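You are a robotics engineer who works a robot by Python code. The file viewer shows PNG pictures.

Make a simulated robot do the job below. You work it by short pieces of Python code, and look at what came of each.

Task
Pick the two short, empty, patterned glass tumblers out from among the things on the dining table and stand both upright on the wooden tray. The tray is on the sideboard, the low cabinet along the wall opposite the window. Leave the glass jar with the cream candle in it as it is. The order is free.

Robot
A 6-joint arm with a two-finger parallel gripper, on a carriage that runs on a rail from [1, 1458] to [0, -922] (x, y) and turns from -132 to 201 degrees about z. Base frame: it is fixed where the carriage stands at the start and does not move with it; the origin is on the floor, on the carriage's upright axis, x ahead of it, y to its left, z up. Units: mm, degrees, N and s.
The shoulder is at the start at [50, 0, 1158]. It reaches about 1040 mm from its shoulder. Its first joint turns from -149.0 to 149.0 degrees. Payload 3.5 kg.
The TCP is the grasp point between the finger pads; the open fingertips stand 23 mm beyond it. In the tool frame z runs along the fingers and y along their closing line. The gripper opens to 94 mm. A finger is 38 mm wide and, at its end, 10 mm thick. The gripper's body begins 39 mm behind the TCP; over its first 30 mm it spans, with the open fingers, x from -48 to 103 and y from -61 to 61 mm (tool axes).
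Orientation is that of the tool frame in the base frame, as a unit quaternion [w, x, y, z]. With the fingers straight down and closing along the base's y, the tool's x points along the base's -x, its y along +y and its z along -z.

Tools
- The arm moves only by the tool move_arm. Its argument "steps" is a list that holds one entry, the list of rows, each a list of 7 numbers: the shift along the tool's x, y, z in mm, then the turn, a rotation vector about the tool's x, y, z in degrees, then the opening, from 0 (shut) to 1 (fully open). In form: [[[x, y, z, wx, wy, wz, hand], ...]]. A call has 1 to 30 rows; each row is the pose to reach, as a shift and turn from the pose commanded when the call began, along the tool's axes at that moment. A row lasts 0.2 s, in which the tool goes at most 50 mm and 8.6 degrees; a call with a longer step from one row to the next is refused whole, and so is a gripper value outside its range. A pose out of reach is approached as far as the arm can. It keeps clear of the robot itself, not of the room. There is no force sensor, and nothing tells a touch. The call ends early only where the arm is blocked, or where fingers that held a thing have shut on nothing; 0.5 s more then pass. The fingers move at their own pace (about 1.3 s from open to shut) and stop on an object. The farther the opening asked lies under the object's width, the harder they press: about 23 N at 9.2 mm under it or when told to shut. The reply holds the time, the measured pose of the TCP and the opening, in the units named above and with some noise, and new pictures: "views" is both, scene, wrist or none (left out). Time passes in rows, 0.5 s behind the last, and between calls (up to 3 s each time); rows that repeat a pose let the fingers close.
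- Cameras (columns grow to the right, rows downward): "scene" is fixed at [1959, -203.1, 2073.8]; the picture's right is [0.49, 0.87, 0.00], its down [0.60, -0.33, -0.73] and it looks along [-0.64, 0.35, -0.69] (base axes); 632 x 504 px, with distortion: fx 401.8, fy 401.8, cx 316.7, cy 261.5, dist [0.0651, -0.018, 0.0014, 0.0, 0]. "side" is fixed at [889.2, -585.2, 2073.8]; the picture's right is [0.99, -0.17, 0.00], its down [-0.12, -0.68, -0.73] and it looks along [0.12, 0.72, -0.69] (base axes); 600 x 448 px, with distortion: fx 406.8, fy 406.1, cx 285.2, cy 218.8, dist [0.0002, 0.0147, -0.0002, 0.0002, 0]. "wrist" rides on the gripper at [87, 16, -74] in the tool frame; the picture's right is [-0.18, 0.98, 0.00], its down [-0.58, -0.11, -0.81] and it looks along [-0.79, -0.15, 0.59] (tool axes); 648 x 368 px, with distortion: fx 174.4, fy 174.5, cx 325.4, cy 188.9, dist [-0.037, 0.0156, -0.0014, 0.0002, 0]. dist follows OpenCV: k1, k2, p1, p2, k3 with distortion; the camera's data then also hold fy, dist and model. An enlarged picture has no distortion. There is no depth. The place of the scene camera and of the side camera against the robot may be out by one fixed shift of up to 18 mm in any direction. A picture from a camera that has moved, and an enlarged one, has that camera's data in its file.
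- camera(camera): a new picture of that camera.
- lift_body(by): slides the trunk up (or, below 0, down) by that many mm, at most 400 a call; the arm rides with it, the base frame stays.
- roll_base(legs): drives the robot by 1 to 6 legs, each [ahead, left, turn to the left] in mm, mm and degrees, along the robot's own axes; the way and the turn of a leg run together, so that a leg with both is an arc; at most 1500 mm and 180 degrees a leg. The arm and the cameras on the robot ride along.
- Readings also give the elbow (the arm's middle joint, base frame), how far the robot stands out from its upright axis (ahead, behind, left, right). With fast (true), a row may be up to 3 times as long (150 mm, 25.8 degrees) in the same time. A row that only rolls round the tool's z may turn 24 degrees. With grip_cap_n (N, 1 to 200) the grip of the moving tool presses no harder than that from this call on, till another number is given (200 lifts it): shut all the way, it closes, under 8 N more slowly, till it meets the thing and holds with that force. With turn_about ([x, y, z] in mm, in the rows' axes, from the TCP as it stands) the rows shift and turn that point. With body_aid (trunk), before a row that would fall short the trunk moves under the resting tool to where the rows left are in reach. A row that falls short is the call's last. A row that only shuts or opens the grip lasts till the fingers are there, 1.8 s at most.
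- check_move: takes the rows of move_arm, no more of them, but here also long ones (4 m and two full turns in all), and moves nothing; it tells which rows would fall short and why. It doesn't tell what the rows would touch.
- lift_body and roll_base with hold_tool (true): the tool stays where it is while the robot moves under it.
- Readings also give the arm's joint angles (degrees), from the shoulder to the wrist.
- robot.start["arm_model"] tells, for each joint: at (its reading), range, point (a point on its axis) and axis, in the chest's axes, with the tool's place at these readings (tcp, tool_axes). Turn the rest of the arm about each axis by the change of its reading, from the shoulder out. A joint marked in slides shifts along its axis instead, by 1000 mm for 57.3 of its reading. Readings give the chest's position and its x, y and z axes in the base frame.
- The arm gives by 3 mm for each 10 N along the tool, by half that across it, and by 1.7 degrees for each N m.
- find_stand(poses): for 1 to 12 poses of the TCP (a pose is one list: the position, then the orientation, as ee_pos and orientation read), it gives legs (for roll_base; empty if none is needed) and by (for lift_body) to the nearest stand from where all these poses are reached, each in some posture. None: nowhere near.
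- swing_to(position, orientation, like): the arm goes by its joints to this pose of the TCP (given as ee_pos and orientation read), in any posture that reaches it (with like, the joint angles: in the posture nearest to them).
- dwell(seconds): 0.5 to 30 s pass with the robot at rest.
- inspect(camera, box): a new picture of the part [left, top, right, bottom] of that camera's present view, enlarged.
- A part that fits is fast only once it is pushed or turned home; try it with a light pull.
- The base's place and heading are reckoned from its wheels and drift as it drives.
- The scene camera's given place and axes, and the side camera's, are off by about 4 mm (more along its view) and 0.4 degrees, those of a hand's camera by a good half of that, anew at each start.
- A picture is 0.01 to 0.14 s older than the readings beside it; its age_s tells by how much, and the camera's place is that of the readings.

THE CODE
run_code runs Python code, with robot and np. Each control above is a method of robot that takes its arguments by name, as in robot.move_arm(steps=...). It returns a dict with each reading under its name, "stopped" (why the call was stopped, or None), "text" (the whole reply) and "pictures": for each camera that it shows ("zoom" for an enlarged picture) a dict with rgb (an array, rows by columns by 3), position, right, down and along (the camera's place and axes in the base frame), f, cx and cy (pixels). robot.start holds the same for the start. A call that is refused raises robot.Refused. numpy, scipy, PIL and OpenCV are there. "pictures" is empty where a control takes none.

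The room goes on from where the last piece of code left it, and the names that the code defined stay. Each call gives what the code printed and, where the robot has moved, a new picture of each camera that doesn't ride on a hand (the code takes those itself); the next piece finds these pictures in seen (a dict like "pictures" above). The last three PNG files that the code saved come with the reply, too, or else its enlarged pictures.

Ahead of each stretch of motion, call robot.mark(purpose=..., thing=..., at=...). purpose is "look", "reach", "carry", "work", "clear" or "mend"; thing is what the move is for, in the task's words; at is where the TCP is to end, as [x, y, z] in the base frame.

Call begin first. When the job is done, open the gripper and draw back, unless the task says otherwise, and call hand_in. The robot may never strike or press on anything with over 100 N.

Request:
begin()

```text
The code runs in /workdir/runs/start0.
t: 0.0
ee_pos: [641.8, -426.9, 985.3]
orientation: [0.0, 0.0, 1.0, 0.0]
width: 93.7
joint angles: [35.8, 0.0, 8.2, 10.8, 0.0, -90.0, -35.8]
elbow: [563.2, -370.3, 1157.9]
trunk travel left (down, up): [-683.0, 287.0]
robot x, y, heading: [-0.6, -2.2, -0.1]
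stands out: [694.0, 219.0, 1668.0, 1132.0]
chest position: [-0.2, 0.6, 1157.6]
chest axes: [[1.0, 0.0, 0.0], [0.0, 1.0, 0.0], [0.0, 0.0, 1.0]]
at 0 s; pictures: scene, side
```

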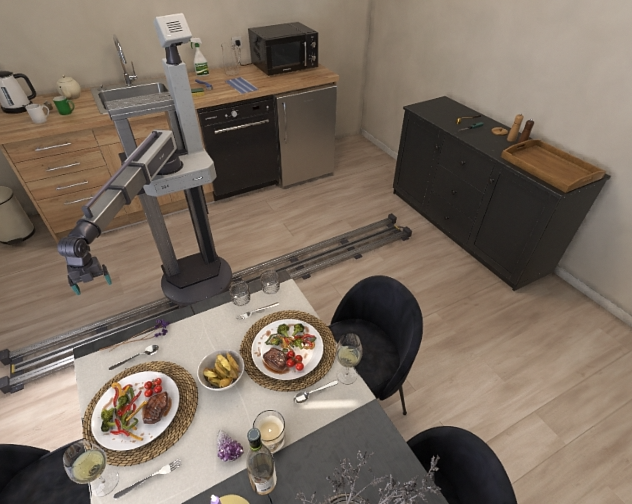

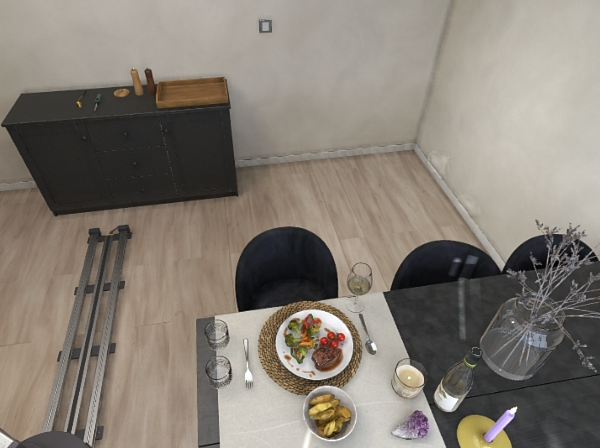

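```python
print({k:v for k,v in robot.start.items() if k not in('pictures',)})
for k,p in robot.start['pictures'].items():
    print(k,{a:b for a,b in p.items() if a!='rgb'})
r1=robot.inspect(camera='scene',box=[210,250,310,330])
r2=robot.inspect(camera='side',box=[170,305,280,400])
r3=robot.camera(camera='wrist')
from PIL import Image
for i,r in enumerate([r1,r2,r3]):
    for k,p in r['pictures'].items():
        print(k,p['rgb'].shape,{a:b for a,b in p.items() if a!='rgb'})
        Image.fromarray(p['rgb']).save(f'a{i}.png')
```

```text
{'stopped': None, 'text': 't: 0.0\nee_pos: [641.8, -426.9, 985.3]\norientation: [0.0, 0.0, 1.0, 0.0]\nwidth: 93.7\njoint angles: [35.8, 0.0, 8.2, 10.8, 0.0, -90.0, -35.8]\nelbow: [563.2, -370.3, 1157.9]\ntrunk travel left (down, up): [-683.0, 287.0]\nrobot x, y, heading: [-0.6, -2.2, -0.1]\nstands out: [694.0, 219.0, 1668.0, 1132.0]\nchest position: [-0.2, 0.6, 1157.6]\nchest axes: [[1.0, 0.0, 0.0], [0.0, 1.0, 0.0], [0.0, 0.0, 1.0]]', 't': 0.0, 'ee_pos': [641.8, -426.9, 985.3], 'orientation': [0.0, 0.0, 1.0, 0.0], 'width': 93.7, 'joint angles': [35.8, 0.0, 8.2, 10.8, 0.0, -90.0, -35.8], 'elbow': [563.2, -370.3, 1157.9], 'trunk travel left (down, up)': [-683.0, 287.0], 'robot x, y, heading': [-0.6, -2.2, -0.1], 'stands out': [694.0, 219.0, 1668.0, 1132.0], 'chest position': [-0.2, 0.6, 1157.6], 'chest axes': [[1.0, 0.0, 0.0], [0.0, 1.0, 0.0], [0.0, 0.0, 1.0]], 'arm_model': {'at': [35.8, 0.0, 8.18, 10.77, 0.0, -90.0, -35.8], 'range': [[-147.0, 147.0], [0.0, 0.0], [0.0, 14.0], [0.0, 14.0], [-164.0, 164.0], [-115.0, 115.0], [-172.0, 172.0]], 'point': [[50.0, 0.0, -110.0], [50.0, 0.0, 0.0], [392.9, -247.3, 0.0], [561.6, -369.0, 0.0], [561.6, -369.0, 0.0], [642.7, -427.5, 0.0], [642.7, -427.5, -65.0]], 'axis': [[0.0, 0.0, -1.0], [0.0, 0.0, 0.0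], [0.8111, -0.5849, 0.0], [0.8111, -0.5849, 0.0], [0.8111, -0.5849, 0.0], [-0.5849, -0.8111, 0.0001], [-0.0001, 0.0, -1.0]], 'slides': [False, False, True, True, False, False, False], 'tcp': [642.7, -427.5, -172.0], 'tool_axes': [[-1.0, 0.0, 0.0001], [0.0, 1.0, 0.0], [-0.0001, 0.0, -1.0]]}}
scene {'position': array([1959. , -203.1, 2073.8]), 'right': array([0.4869, 0.8735, 0.    ]), 'down': array([ 0.5991, -0.3339, -0.7278]), 'along': array([-0.6357,  0.3543, -0.6858]), 'f': 401.8, 'cx': 316.7, 'cy': 261.5, 'fy': 401.8, 'dist': array([ 0.0651, -0.018 ,  0.0014,  0.    ,  0.    ]), 'model': 'radial', 'age_s': 0.089}
wrist {'position': array([ 555.9, -411.9, 1060.7]), 'right': array([1.840e-01, 9.829e-01, 3.000e-04]), 'down': array([ 0.5818, -0.1092,  0.806 ]), 'along': array([ 0.7923, -0.1482, -0.592 ]), 'f': 174.4, 'cx': 325.4, 'cy': 188.9, 'fy': 174.5, 'dist': array([-0.037 ,  0.0156, -0.0014,  0.0002,  0.    ]), 'model': 'radial', 'age_s': 0.091}
side {'position': array([ 889.2, -585.2, 2073.8]), 'right': array([ 0.9854, -0.1702,  0.    ]), 'down': array([-0.117 , -0.6775, -0.7262]), 'along': array([ 0.1236,  0.7156, -0.6875]), 'f': 406.8, 'cx': 285.2, 'cy': 218.8, 'fy': 406.1, 'dist': array([ 0.0002,  0.0147, -0.0002,  0.0002,  0.    ]), 'model': 'radial', 'age_s': 0.102}
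zoom (504, 632, 3) {'position': array([1959. , -203.1, 2073.8]), 'right': array([0.4869, 0.8735, 0.    ]), 'down': array([ 0.5991, -0.3339, -0.7278]), 'along': array([-0.6357,  0.3543, -0.6858]), 'f': 2538.7, 'cx': 672.6, 'cy': 72.5, 'age_s': 0.089}
zoom (447, 600, 3) {'position': array([ 889.2, -585.2, 2073.8]), 'right': array([ 0.9854, -0.1702,  0.    ]), 'down': array([-0.117 , -0.6775, -0.7262]), 'along': array([ 0.1236,  0.7156, -0.6875]), 'f': 1910.3, 'cx': 582.7, 'cy': -405.5, 'age_s': 0.102}
wrist (368, 648, 3) {'position': array([ 555.9, -411.9, 1060.7]), 'right': array([1.840e-01, 9.829e-01, 3.000e-04]), 'down': array([ 0.5818, -0.1092,  0.806 ]), 'along': array([ 0.7923, -0.1482, -0.592 ]), 'f': 174.4, 'cx': 325.4, 'cy': 188.9, 'fy': 174.5, 'dist': array([-0.037 ,  0.0156, -0.0014,  0.0002,  0.    ]), 'model': 'radial', 'age_s': 0.091}
at 0 s; pictures: a0.png, a1.png, a2.png
```

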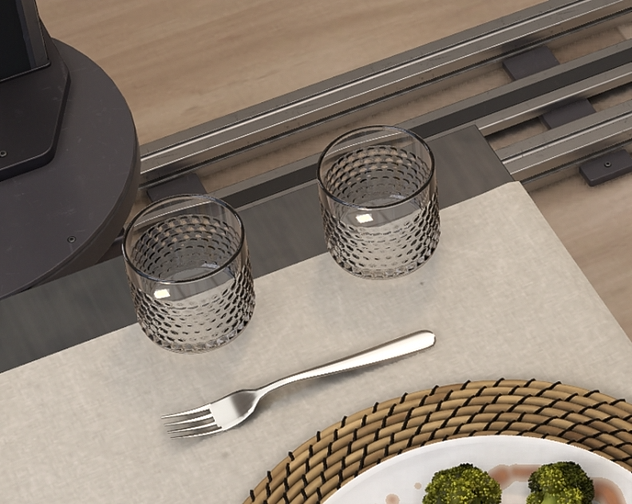

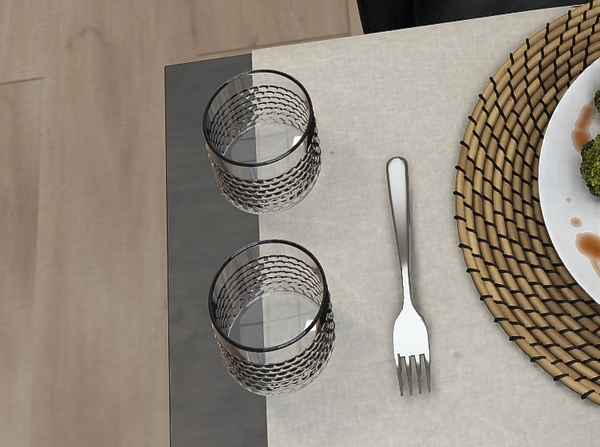

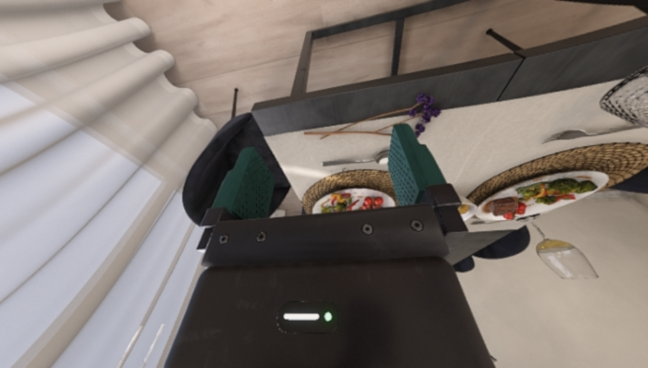

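```python
Z={}
Z['gs']=r1['pictures']['zoom'];Z['gd']=r2['pictures']['zoom']
def zoom(name,cam,box,save=True):
    r=robot.inspect(camera=cam,box=box);p=r['pictures']['zoom'];Z[name]=p
    if save: Image.fromarray(p['rgb']).resize((p['rgb'].shape[1]*2,p['rgb'].shape[0]*2),Image.LANCZOS).save(name+'.png')
    print(name,p['rgb'].shape,p['f'],p['cx'],p['cy'])
    return p
zoom('ts','scene',[485,105,620,210])
zoom('td','side',[120,50,245,135])
```

```text
ts (504, 632, 3) 1955.4 -802.9 749.0
td (447, 600, 3) 1954.5 793.1 830.8
at 0 s; pictures: ts.png, td.png
```

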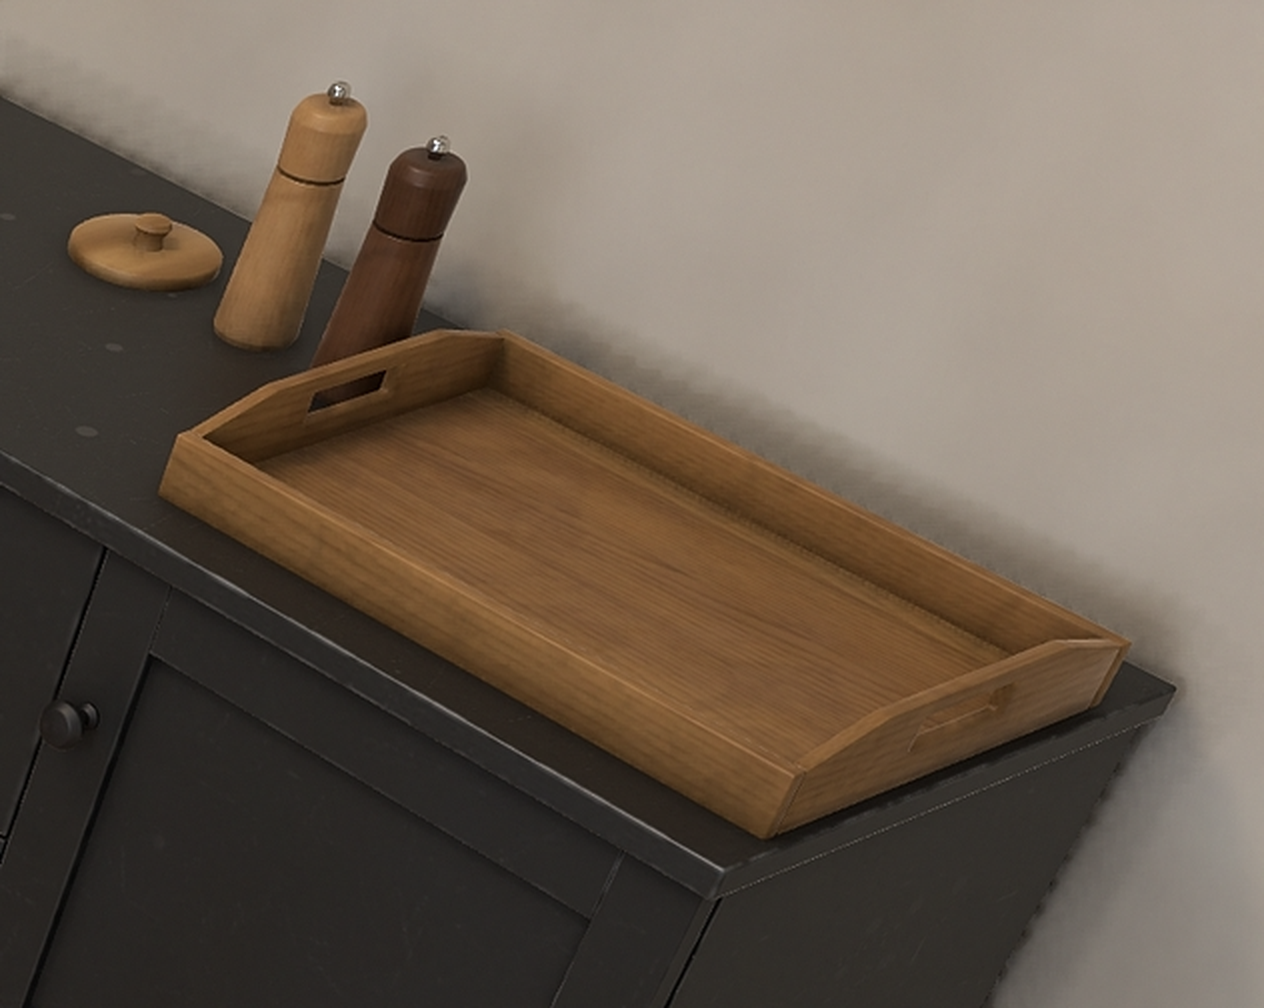

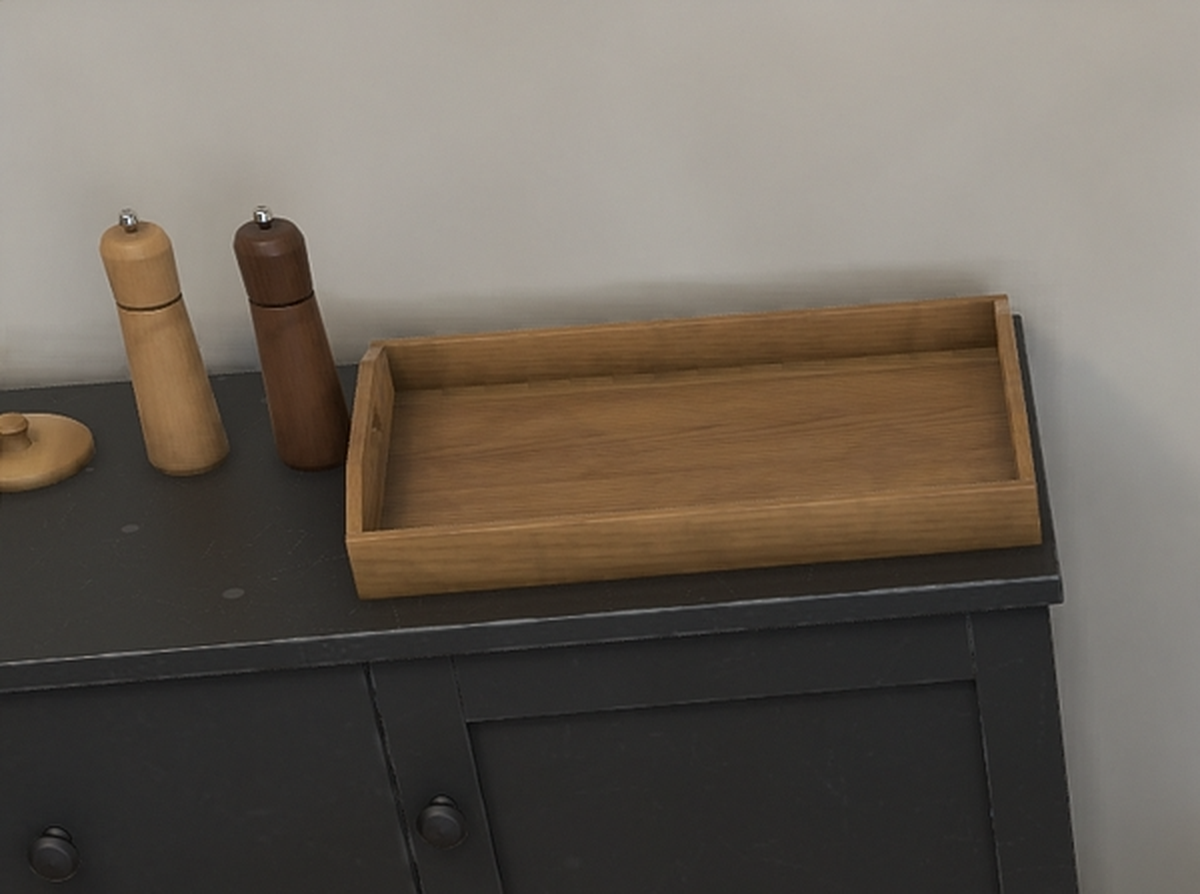

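```python
import cv2
from scipy.spatial.transform import Rotation as R
from scipy.optimize import least_squares
def ray(p,u,v):
    if 'dist' in p:
        K=np.array([[p['f'],0,p['cx']],[0,p.get('fy',p['f']),p['cy']],[0,0,1]])
        x,y=cv2.undistortPointsIter(np.array([[[u,v]]],float),K,np.array(p['dist']),None,None,(3,100,1e-9))[0,0]
    else: x,y=(u-p['cx'])/p['f'],(v-p['cy'])/p['f']
    d=x*p['right']+y*p['down']+p['along'];return np.array(p['position']),d/np.linalg.norm(d)
def proj(p,X):
    X=np.atleast_2d(X)-p['position'];c=np.stack([X@p['right'],X@p['down'],X@p['along']],1)
    K=np.array([[p['f'],0,p['cx']],[0,p.get('fy',p['f']),p['cy']],[0,0,1]])
    return cv2.projectPoints(c,np.zeros(3),np.zeros(3),K,np.array(p.get('dist',np.zeros(5))))[0][:,0]
def tri(*rs):
    A=sum(np.eye(3)-np.outer(d,d) for o,d in rs);b=sum((np.eye(3)-np.outer(d,d))@o for o,d in rs)
    X=np.linalg.solve(A,b);return X.round(1),[round(np.linalg.norm(np.cross(X-o,d)),1) for o,d in rs]
def onz(p,u,v,z):
    o,d=ray(p,u,v);return o+d*(z-o[2])/d[2]
h=lambda u,v:((u-.5)/2,(v-.5)/2)
for n,a,b in [('mill1',(339,92),(128,219)),('mill2',(439,146),(262,215)),('FLtop',(178,435),(346,541)),('FLbot',(160,495),(359,599)),('FRtop',(796,775),(1035,483)),('FRbot',(768,839),(1041,544)),('BRtop',(1131,643),(1007,295)),('BLtop',(503,331),(372,342)),('BLfloor',(489,388),(395,392)),('sbFR',(722,872),(1059,577)),('sbBR',(1176,686),(1020,315))]:
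    print(n,*tri(ray(Z['ts'],*h(*a)),ray(Z['td'],*h(*b))))
for n,a,b in [('rimA',(184,239),(268,295)),('rimB',(376,167),(258,118)),('corner',(474,124),(165,66)),('cloth',(519,181),(252,49)),('forkend',(436,338),(397,157))]:
    print(n,*tri(ray(Z['gs'],*a),ray(Z['gd'],*b)))
zoom('gs2','scene',[222,262,288,314]);zoom('gd2','side',[180,315,255,392])
```

```text
mill1 [ 344.3 2204.6  943.5] [np.float64(6.1), np.float64(6.1)]
mill2 [ 435.5 2194.6  943.7] [np.float64(5.9), np.float64(5.9)]
FLtop [ 477.5 1962.7  813.9] [np.float64(6.2), np.float64(6.2)]
FLbot [ 476.3 1967.   768.7] [np.float64(6.1), np.float64(6.1)]
FRtop [ 941.9 1960.7  815.9] [np.float64(5.0), np.float64(5.0)]
FRbot [ 941.5 1965.2  769.1] [np.float64(5.9), np.float64(5.9)]
BRtop [ 942.2 2274.7  811.5] [np.float64(5.3), np.float64(5.3)]
BLtop [ 478.1 2276.8  811. ] [np.float64(5.9), np.float64(5.9)]
BLfloor [ 487.3 2271.4  774.1] [np.float64(5.9), np.float64(5.9)]
sbFR [ 950.5 1913.1  769.4] [np.float64(5.1), np.float64(5.1)]
sbBR [ 951.7 2339.6  766.6] [np.float64(5.6), np.float64(5.6)]
rimA [779.8  73.5 816.3] [np.float64(5.4), np.float64(5.4)]
rimB [779.5 214.9 814.7] [np.float64(5.6), np.float64(5.6)]
corner [701.1 324.1 737.3] [np.float64(5.4), np.float64(5.4)]
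cloth [771.5 326.9 738.4] [np.float64(4.9), np.float64(4.9)]
forkend [878.  209.5 738. ] [np.float64(4.7), np.float64(4.7)]
gs2 (504, 632, 3) 3864.2 907.1 -2.4
gd2 (447, 600, 3) 2360.3 692.9 -559.5
at 0 s; pictures: gs2.png, gd2.png
```

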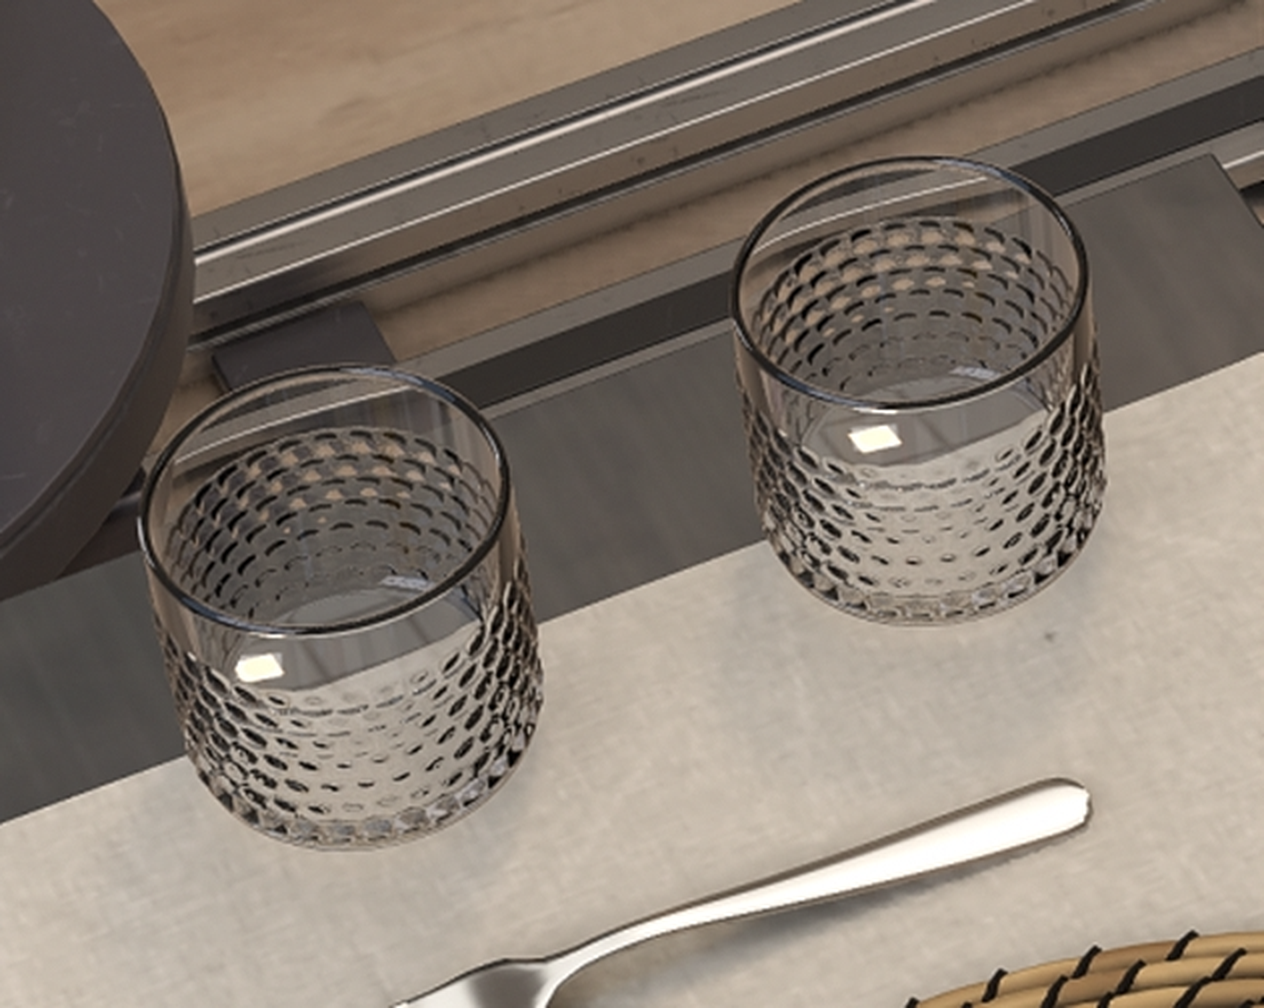

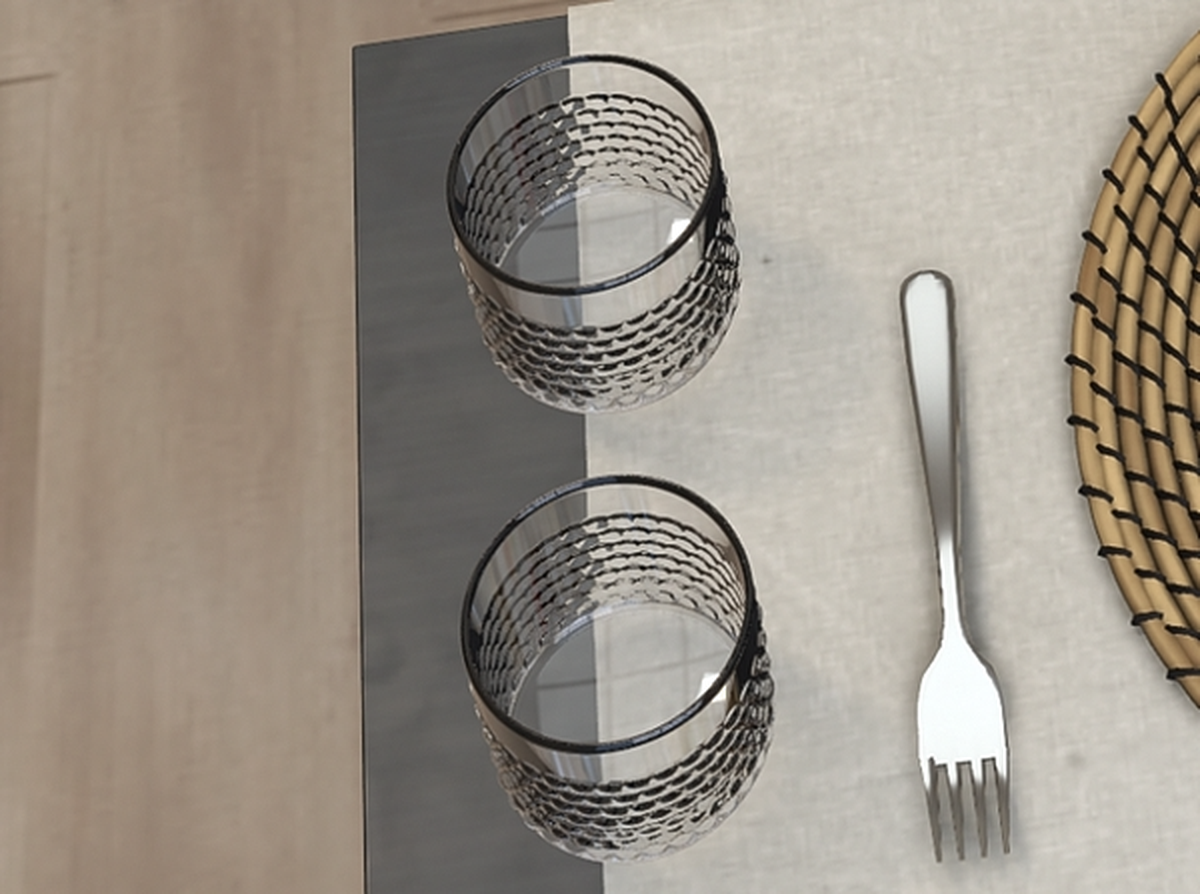

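```python
zoom('hs','scene',[45,225,135,300])
zoom('ls','scene',[60,300,200,400])
p=robot.inspect(camera='wrist',box=[230,60,470,196])['pictures']['zoom'];Z['w0']=p
Image.fromarray(p['rgb']).resize((1296,736),Image.LANCZOS).save('w0.png');print({a:b for a,b in p.items() if a!='rgb'})
print(proj(Z['hs'],[[642.5,-427-47,985.5-23],[642.5,-427+47,985.5-23]])*2+.5)
```

```text
hs (504, 632, 3) 2734.2 1828.1 246.2
ls (504, 632, 3) 1871.7 1168.5 -153.2
{'position': array([ 555.9, -411.9, 1060.7]), 'right': array([1.840e-01, 9.829e-01, 3.000e-04]), 'down': array([ 0.5818, -0.1092,  0.806 ]), 'along': array([ 0.7923, -0.1482, -0.592 ]), 'f': 461.9, 'cx': 257.6, 'cy': 349.7, 'age_s': 0.091}
[[463.683586   895.07632267]
 [825.15373106 774.64263734]]
at 0 s; pictures: hs.png, ls.png, w0.png
```

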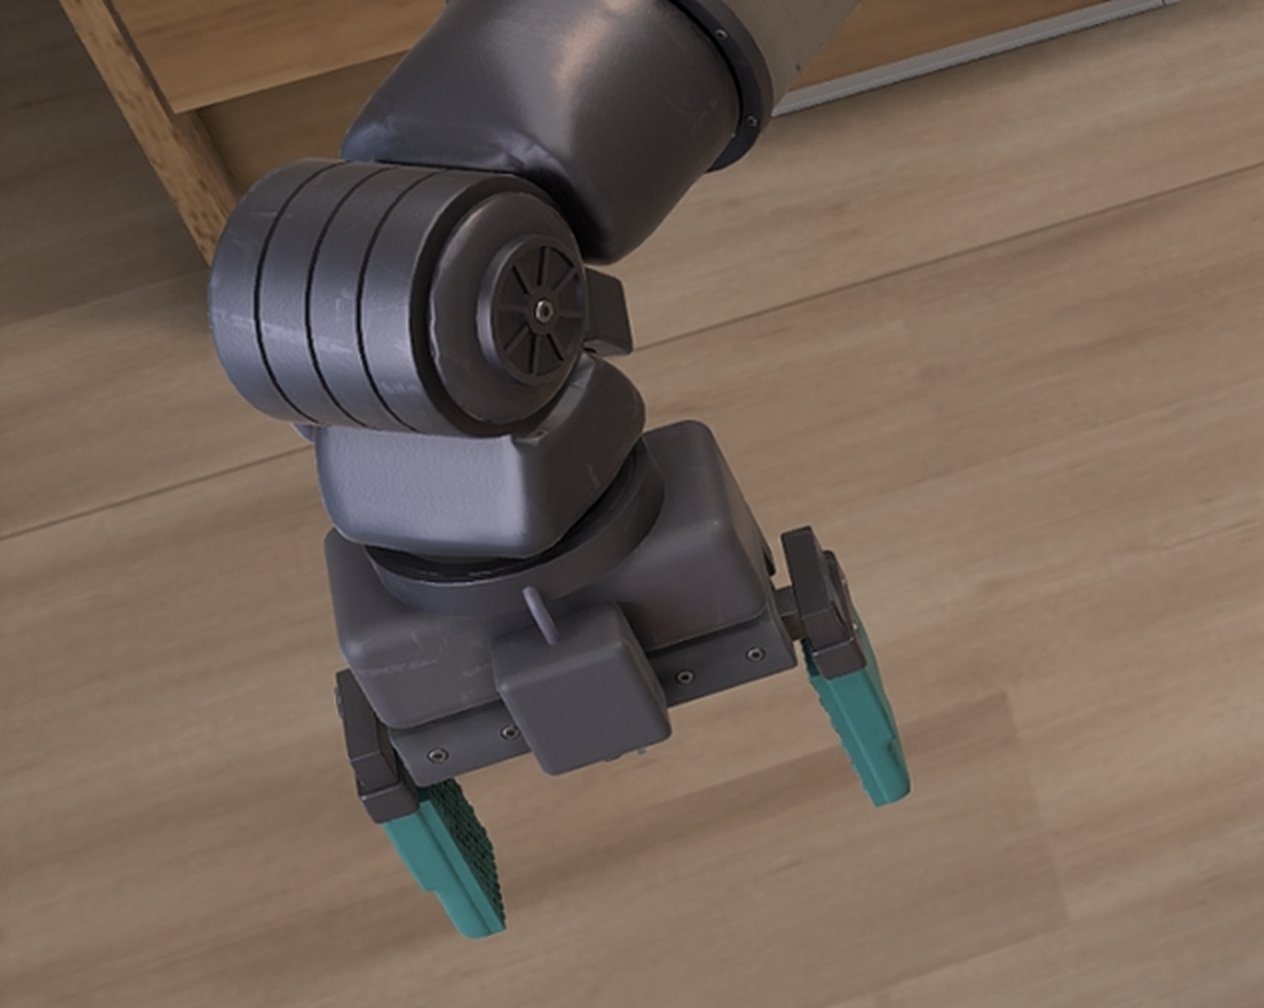

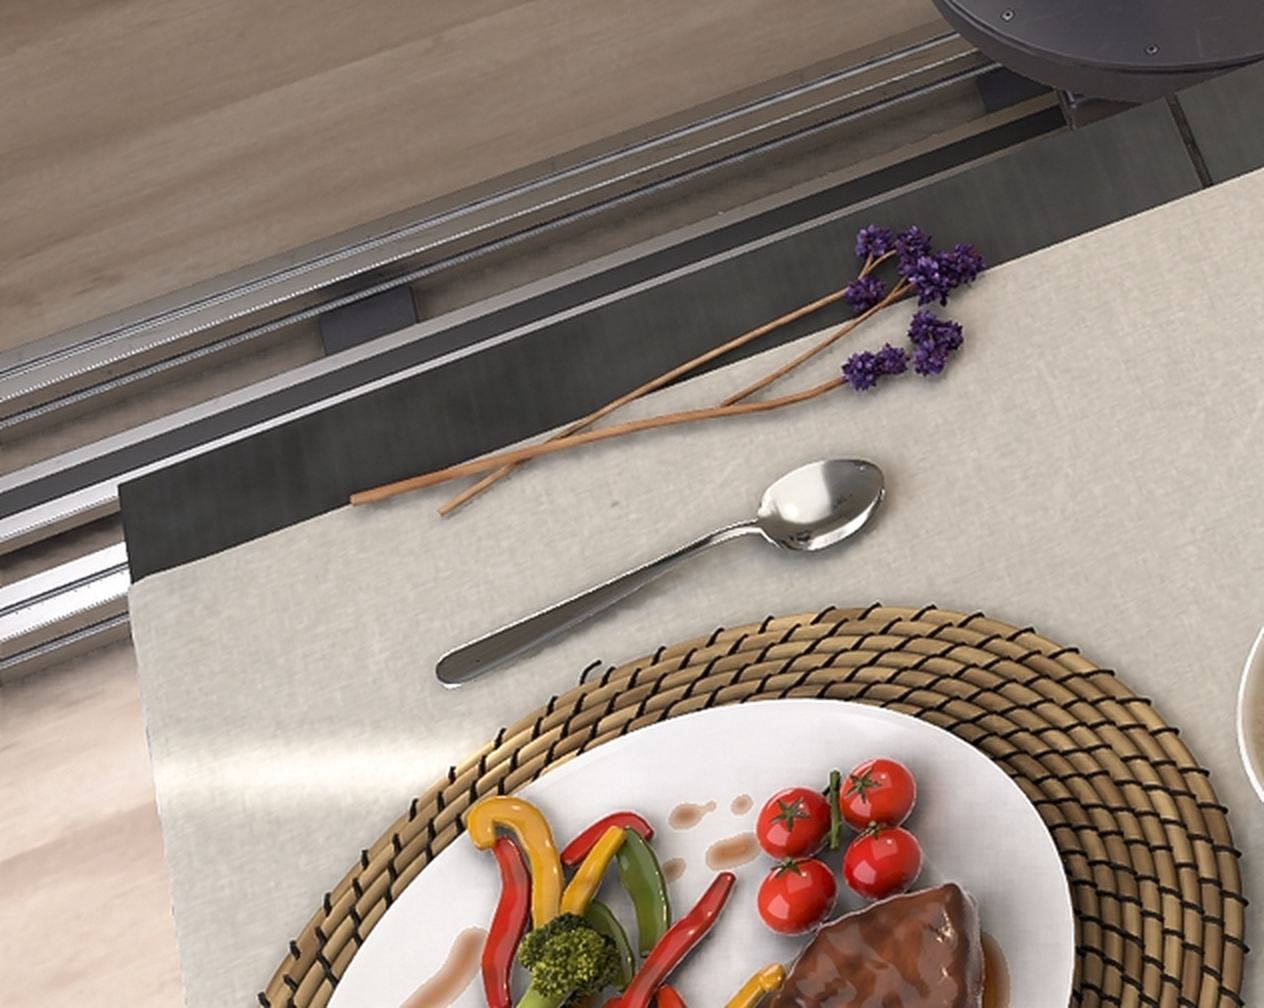

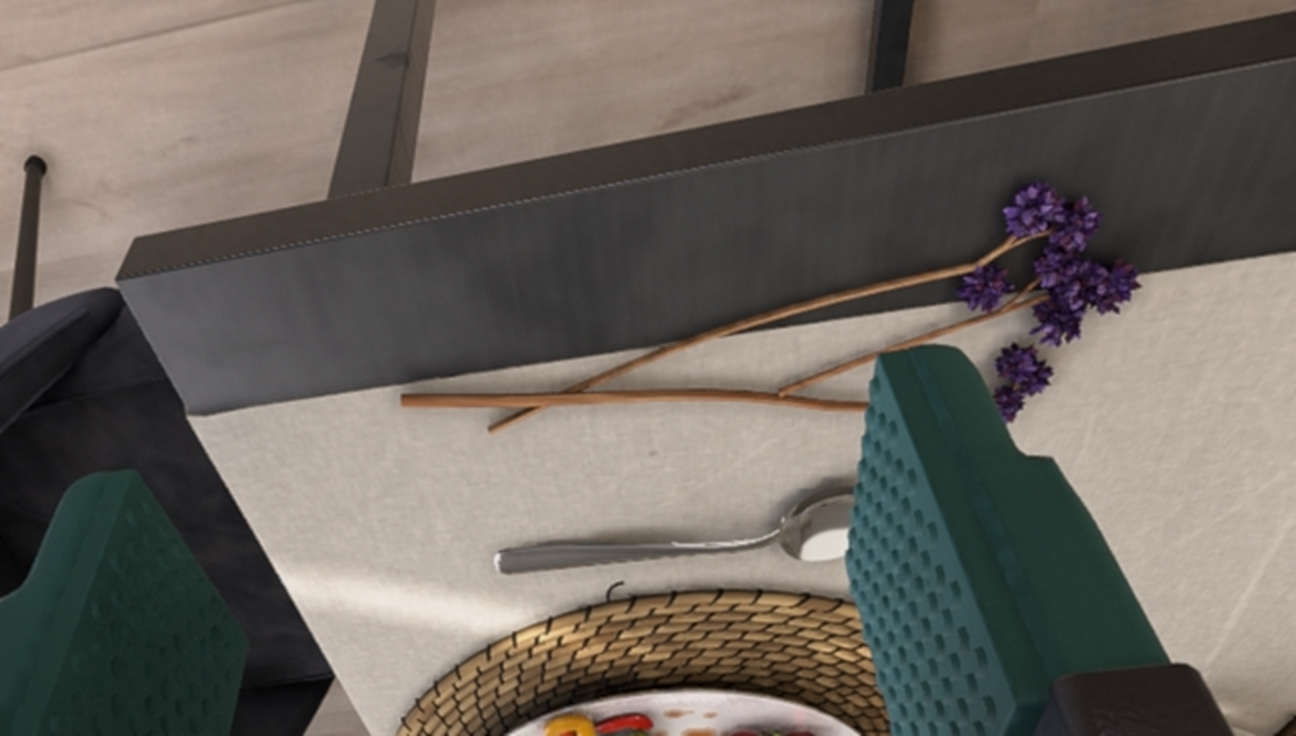

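```python
p=robot.inspect(camera='wrist',box=[468,40,648,160])['pictures']['zoom'];Z['w1']=p
Image.fromarray(p['rgb']).resize((1296,736),Image.LANCZOS).save('w1.png');print({a:b for a,b in p.items() if a!='rgb'})
for n,a,b in [('corner',(118,485),(117,279)),('stem1',(351,500),(402,401)),('stem2',(441,512),(489,430)),('spot',(615,503),(652,453)),('fork',(722,406),(780,393)),('flower',(865,294),(985,288))]:
    print(n,*tri(ray(Z['ls'],*h(*a)),ray(Z['w0'],*h(*b))))
def q_of(M):
    x,y,z,w=R.from_matrix(M).as_quat();return [float(w),float(x),float(y),float(z)]
def M_of(q): return R.from_quat([q[1],q[2],q[3],q[0]]).as_matrix()
D=np.diag([-1.,1,-1])
def down(yaw): return R.from_euler('z',yaw,degrees=True).as_matrix()@D
for P,yaw in [([775,65,800],0),([775,205,800],0),([560,2040,830],45),([680,2040,830],45),([570,2170,830],45),([700,2100,830],45)]:
    r=robot.find_stand(poses=[P+q_of(down(yaw))]);print(P,r['text'])
```

```text
{'position': array([ 555.9, -411.9, 1060.7]), 'right': array([1.840e-01, 9.829e-01, 3.000e-04]), 'down': array([ 0.5818, -0.1092,  0.806 ]), 'along': array([ 0.7923, -0.1482, -0.592 ]), 'f': 522.4, 'cx': -357.5, 'cy': 453.0, 'age_s': 0.091}
corner [ 700.2 -575.9  751.4] [np.float64(4.0), np.float64(4.0)]
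stem1 [ 762.2 -490.6  757.2] [np.float64(4.4), np.float64(4.4)]
stem2 [ 784.  -460.3  753.8] [np.float64(5.2), np.float64(5.2)]
spot [ 811.6 -396.6  748.8] [np.float64(5.3), np.float64(5.3)]
fork [ 787.9 -346.2  753.7] [np.float64(5.2), np.float64(5.2)]
flower [ 757.7 -277.9  753.1] [np.float64(4.7), np.float64(4.7)]
[775, 65, 800] legs: None
by: None
[775, 205, 800] legs: None
by: None
[560, 2040, 830] legs: None
by: None
[680, 2040, 830] legs: None
by: None
[570, 2170, 830] legs: None
by: None
[700, 2100, 830] legs: None
by: None
at 0 s; pictures: scene, side, w1.png
```

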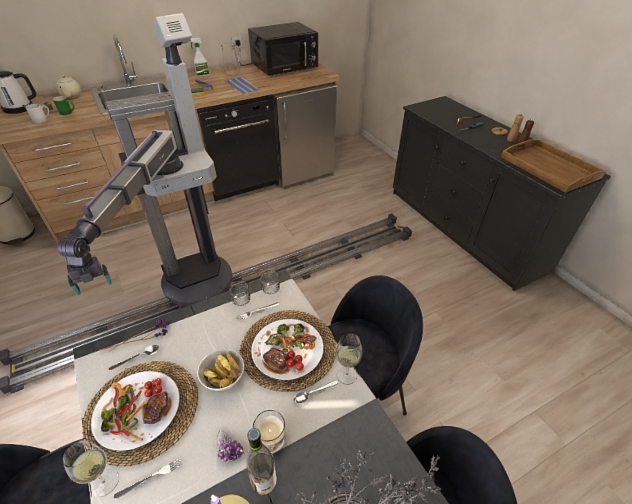

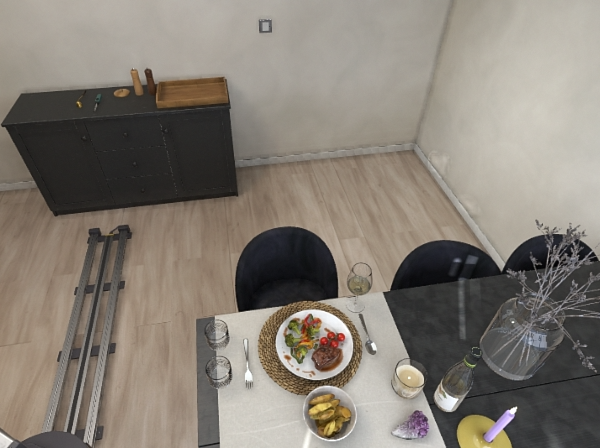

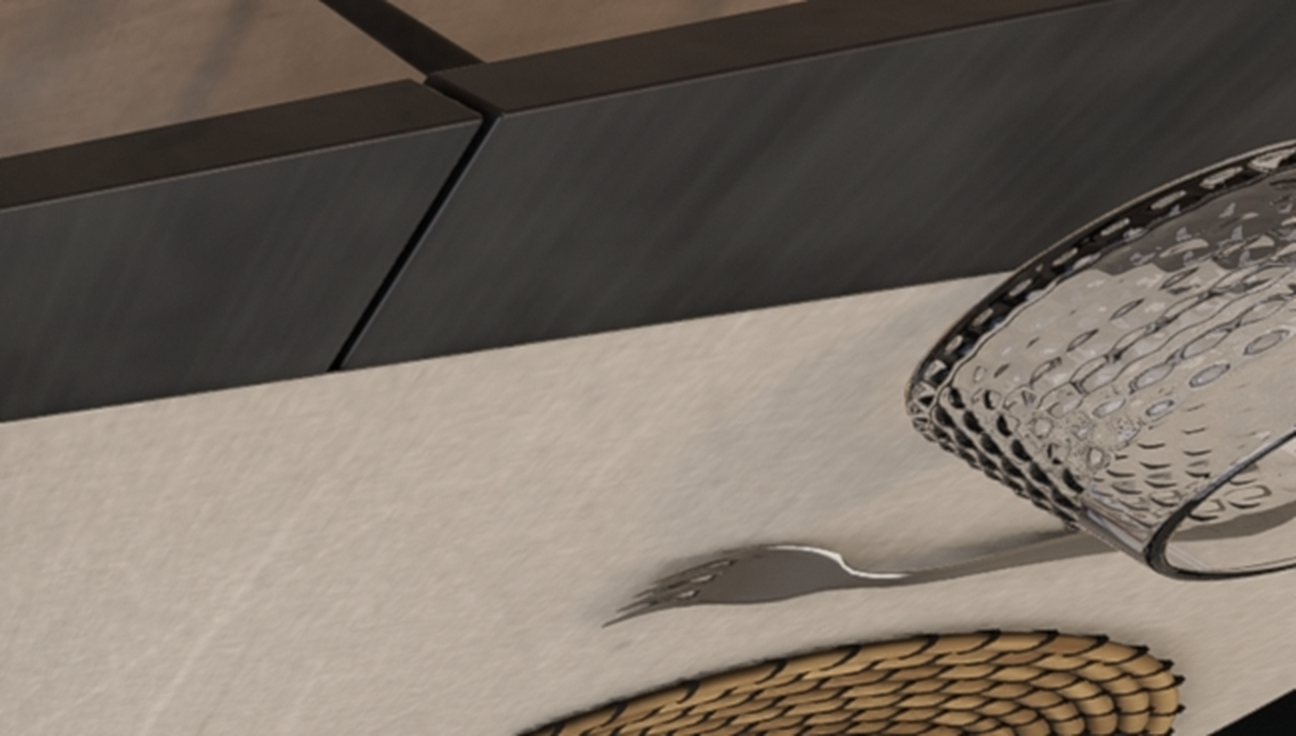

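```python
P0=np.array([642.3,-427.2,985.5]);M0=D.copy()
def row(P,M,g,P0,M0): return [float(v) for v in list(M0.T@(np.array(P,float)-P0))+list(R.from_matrix(M0.T@M).as_rotvec(degrees=True))+[g]]
for P in [[775,65,985.5],[775,65,965],[775,65,940],[775,65,900],[775,65,810],[775,65,1030],[930,0,985.5],[960,0,985.5]]:
    r=robot.check_move(steps=[[row(P,D,1,P0,M0)]]);print(P,r['text'],'\n')
for z in [985.5,935.5,885.5,835.5,825.5,815.5,785.5]:
    print(z,robot.find_stand(poses=[[775,65,z,0,0,1,0]])['text'])
```

```text
[775, 65, 985.5] every row is in reach 

[775, 65, 965] would fall short: row 1 (row 1: the arm can't take that pose from this posture; short by 441.0 mm and 0.0 degrees; no clear posture reaches the last pose from here; with body_aid the robot looks for a place from which the rows are in reach) 

[775, 65, 940] would fall short: row 1 (row 1: the arm can't take that pose from this posture; short by 489.0 mm and 0.0 degrees; no clear posture reaches the last pose from here; with body_aid the robot looks for a place from which the rows are in reach) 

[775, 65, 900] would fall short: row 1 (row 1: the arm can't take that pose from this posture; short by 505.0 mm and 0.0 degrees; no clear posture reaches the last pose from here; with body_aid the robot looks for a place from which the rows are in reach) 

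[775, 65, 810] would fall short: row 1 (row 1: the arm can't take that pose from this posture; short by 535.0 mm and 0.0 degrees; no clear posture reaches the last pose from here; with body_aid the robot looks for a place from which the rows are in reach) 

[775, 65, 1030] would fall short: row 1 (row 1: the arm can't take that pose from this posture; short by 489.0 mm and 0.0 degrees; no clear posture reaches the last pose from here; with body_aid the robot looks for a place from which the rows are in reach) 

[930, 0, 985.5] would fall short: row 1 (row 1: joint 2, 3 at its end (1 is at the shoulder); short by 12.0 mm and 0.0 degrees; no clear posture reaches the last pose from here; with body_aid the robot looks for a place from which the rows are in reach) 

[960, 0, 985.5] would fall short: row 1 (row 1: joint 2, 3 at its end (1 is at the shoulder); short by 64.0 mm and 0.0 degrees; no clear posture reaches the last pose from here; with body_aid the robot looks for a place from which the rows are in reach) 

985.5 legs: []
by: 0.0
935.5 legs: None
by: None
885.5 legs: []
by: -100.0
835.5 legs: None
by: None
825.5 legs: None
by: None
815.5 legs: None
by: None
785.5 legs: []
by: -200.0
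at 0 s; pictures: scene, side
```

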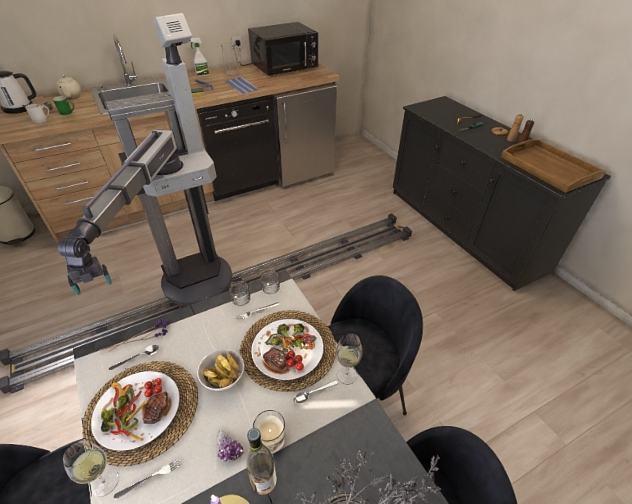

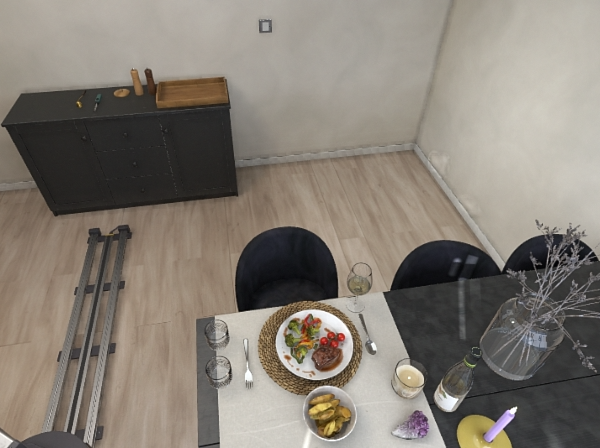

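```python
for x in [900,910,915,920,925]:
    print(x-50,robot.check_move(steps=[[row([x,0,985.5],D,1,P0,M0)]])['text'][:110])
camof={'gs':'s','gs2':'s','ts':'s','hs':'s','ls':'s','gd':'d','gd2':'d','td':'d','w0':'w','w1':'w'}
pts={}
for n,a,b in [('mill1',(339,92),(128,219)),('mill2',(439,146),(262,215)),('FLtop',(178,435),(346,541)),('FLbot',(160,495),(359,599)),('FRbot',(768,839),(1041,544)),('BRtop',(1131,643),(1007,295)),('BLtop',(503,331),(372,342)),('BLfloor',(489,388),(395,392)),('sbFR',(722,872),(1059,577)),('sbBR',(1176,686),(1020,315)),('sp1',(114,347),(130,528)),('sp2',(87,431),(233,593))]:
    pts[n]=[('ts',h(*a)),('td',h(*b))]
for n,a,b in [('cornerR',(118,485),(117,279)),('stem1',(351,500),(402,401)),('stem2',(441,512),(489,430)),('spot',(615,503),(652,453)),('twig',(722,406),(780,393)),('flower',(865,294),(985,288))]:
    pts[n]=[('ls',h(*a)),('w0',h(*b))]
pts['seam0']=[('ls',h(1171,97)),('w1',h(492,117))]
pts['seam1']=[('ls',h(1208,187)),('w1',h(336,371))]
pts['cornerL']=[('gs2',h(1213,154)),('gd2',h(353,46))]
pts['spot2']=[('gs2',h(1050,636)),('gd2',h(766,260))]
pts['tine']=[('gs',(169,437)),('gd2',h(1009,855)),('w1',h(604,626))]
rims={'A':[('gs2',(138,512,364,637)),('gd2',(461,757,475,754))],'B':[('gs2',(731,1090,155,413)),('gd2',(447,722,55,295))]}
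th=np.linspace(0,2*np.pi,360,endpoint=False)
def circ(c,r): return np.array(c)+r*np.stack([np.cos(th),np.sin(th),0*th],1)
def adj(name,x):
    p=dict(Z[name]);c=camof[name];i={'s':3,'d':9,'w':15}[c]
    B=np.stack([p['right'],p['down'],p['along']],1)
    p['position']=p['position']+B@x[i:i+3]+(x[:3] if c!='w' else 0)
    B=B@R.from_rotvec(x[i+3:i+6],degrees=True).as_matrix()
    p['right'],p['down'],p['along']=B.T
    return p
names=list(pts)
def res(x):
    r=list(x[:3]/8)
    for i,s,a in[(3,[2.3,2.3,4],.25),(9,[2.3,2.3,4],.25),(15,[1.5,1.5,2],.15)]:
        r+=list(x[i:i+3]/s)+list(x[i+3:i+6]/a)
    C={n:adj(n,x) for n in camof};X=dict(zip(names,x[27:].reshape(-1,3)))
    for n in names:
        for c,uv in pts[n]: r+=list((proj(C[c],X[n])[0]-uv)/0.8)
    for n,c3 in [('A',[x[21],x[22],x[25]]),('B',[x[23],x[24],x[25]])]:
        for c,b in rims[n]:
            u=proj(C[c],circ(c3,x[26]))*2+.5
            r+=list((np.array([u[:,0].min(),u[:,0].max(),u[:,1].min(),u[:,1].max()])-b)/1.5)
    u=proj(C['w1'],circ([x[21],x[22],x[25]],x[26]))*2+.5
    r+=[(u[:,0].min()-1144)/3,(u[:,1].max()-581)/3]
    for g in (['cornerR','seam0','seam1','cornerL','spot','spot2'],['FLbot','FRbot','sbFR','sbBR','sp1','sp2']):
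        z=np.array([X[n][2] for n in g]);r+=list((z-z.mean())/1.)
    u=proj(C['hs'],[[642.3,-427.2,985.5-23]])[0]*2+.5
    r+=[(u[0]-681)/5,(u[1]-838)/10]
    return np.array(r)
x0=np.r_[np.zeros(21),780,73,780,215,816,41,np.concatenate([tri(*[ray(Z[c],*uv) for c,uv in pts[n]])[0] for n in names])]
s=least_squares(res,x0);xb=s.x;np.set_printoptions(suppress=True,precision=2,linewidth=150)
print(s.cost,xb[:21],'\n',xb[21:27],np.sqrt(np.diag(np.linalg.inv(s.jac.T@s.jac)))[21:27],s.fun[-2:])
XB=dict(zip(names,xb[27:].reshape(-1,3)))
for n in names: print(n,XB[n])
```

```text
850 every row is in reach
860 every row is in reach
865 every row is in reach
870 every row is in reach
875 every row is in reach
12.529054565671702 [-6.23 -3.05 -0.81 -0.6   0.7  -0.15 -0.01 -0.18 -0.27 -0.76 -0.57  0.03  0.25  0.16  0.11  0.87  0.14 -1.49 -0.03  0.07  0.02] 
 [779.39  66.95 779.89 206.92 826.45  40.7 ] [2.15 2.14 2.27 2.67 1.9  0.2 ] [ 0.28 -1.35]
mill1 [ 361.26 2142.06  974.01]
mill2 [ 450.09 2133.31  973.91]
FLtop [ 490.07 1910.55  844.54]
FLbot [ 489.34 1914.    800.84]
FRbot [ 944.81 1914.96  800.75]
BRtop [ 945.97 2212.93  845.19]
BLtop [ 492.49 2212.36  845.16]
BLfloor [ 501.51 2207.24  809.12]
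sbFR [ 953.56 1864.13  800.66]
sbBR [ 955.06 2276.72  801.24]
sp1 [ 328.68 2042.54  801.29]
sp2 [ 405.44 1936.27  801.13]
cornerR [ 700.81 -580.54  750.03]
stem1 [ 762.64 -494.15  757.63]
stem2 [ 784.13 -463.56  754.72]
spot [ 811.03 -399.83  750.52]
twig [ 786.88 -349.79  756.19]
flower [ 756.12 -282.1   756.65]
seam0 [ 702.06 -132.16  749.63]
seam1 [ 765.06 -133.01  751.02]
cornerL [702.16 315.4  749.23]
spot2 [827.79 214.08 750.15]
tine [880.29   9.72 760.06]
at 0 s; pictures: scene, side
```

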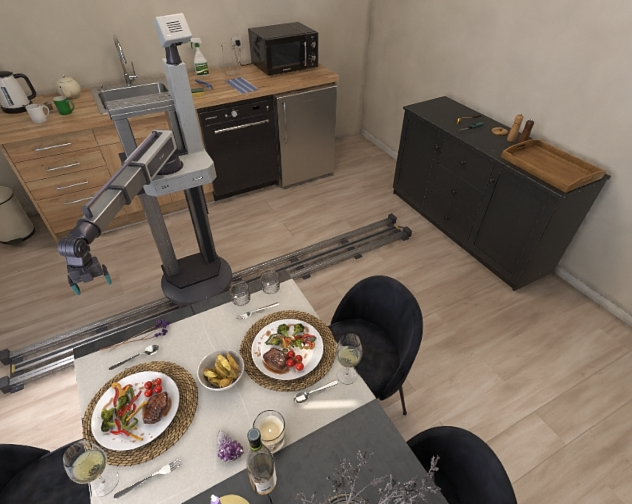

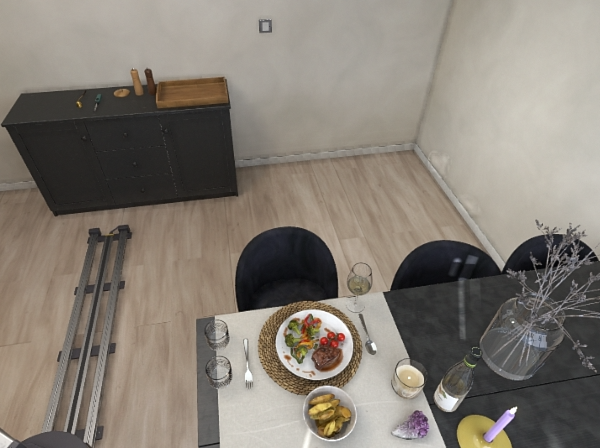

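```python
def prof(n,ramp=2):
    v=np.array([min(1,(i+1)/(ramp+1),(n-i)/(ramp+1)) for i in range(n)]);return np.cumsum(v)/v.sum()
def rows_for(dP,dyaw,M,g,vmax=46,wmax=8):
    L=np.linalg.norm(dP);n=1
    while True:
        s=prof(n);m=np.diff(np.r_[0,s]).max()
        if L*m<=vmax and abs(dyaw)*m<=wmax: break
        n+=1
    d=M.T@np.array(dP,float)
    return [[float(d[0]*k),float(d[1]*k),float(d[2]*k),0.,0.,float(-dyaw*k),g] for k in s]
def wz(name,box,save=True):
    r=robot.inspect(camera='wrist',box=box);p=r['pictures']['zoom'];Z[name]=p
    if save: Image.fromarray(p['rgb']).resize((p['rgb'].shape[1]*2,p['rgb'].shape[0]*2),Image.LANCZOS).save(name+'.png')
    print(name,{a:b for a,b in p.items() if a!='rgb'});return p
def overlay(name,p,curves,k=2):
    im=cv2.resize(p['rgb'],None,fx=k,fy=k,interpolation=cv2.INTER_CUBIC).copy()
    for c in curves:
        for u in proj(p,c)*k+(k-1)/2:
            if np.all(np.abs(u)<5000): cv2.circle(im,(int(round(u[0])),int(round(u[1]))),1,(255,0,0),-1)
    Image.fromarray(im).save(name+'.png')
robot.mark(purpose='reach',thing='first patterned glass tumbler',at=[779.4,67,805])
r=robot.move_arm(steps=[rows_for([779.4-642.3,67+427.2,0],0,D,1)],views='wrist');print(r['text'])
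Image.fromarray(r['pictures']['wrist']['rgb']).save('wf.png')
p=wz('w2',[230,30,440,150]);camof['w2']='w'
overlay('w2o',adj('w2',xb),[circ([xb[21],xb[22],xb[25]],xb[26])[::8]])
```

```text
t: 3.2
ee_pos: [780.4, 65.3, 987.0]
orientation: [0.0, 0.0, 1.0, 0.0]
width: 93.7
joint angles: [-5.1, 0.0, 8.4, 10.6, -0.1, -90.0, 5.2]
elbow: [681.0, 56.5, 1154.8]
joints allow a turn about the tool's z of: [160.0, -170.0]
trunk travel left (down, up): [-683.0, 287.0]
robot x, y, heading: [-0.6, -2.2, -0.1]
stands out: [828.0, 219.0, 1668.0, 1132.0]
chest position: [-0.2, 0.6, 1157.5]
chest axes: [[1.0, 0.0, 0.0], [0.0, 1.0, 0.0], [0.0, 0.0, 1.0]]
w2 {'position': array([ 691.9,   80.9, 1061.1]), 'right': array([ 0.19,  0.98, -0.  ]), 'down': array([ 0.58, -0.11,  0.81]), 'along': array([ 0.79, -0.15, -0.59]), 'f': 527.7, 'cx': 294.5, 'cy': 489.4, 'age_s': 0.089}
at 3 s; pictures: scene, side, wf.png, w2.png, w2o.png
```

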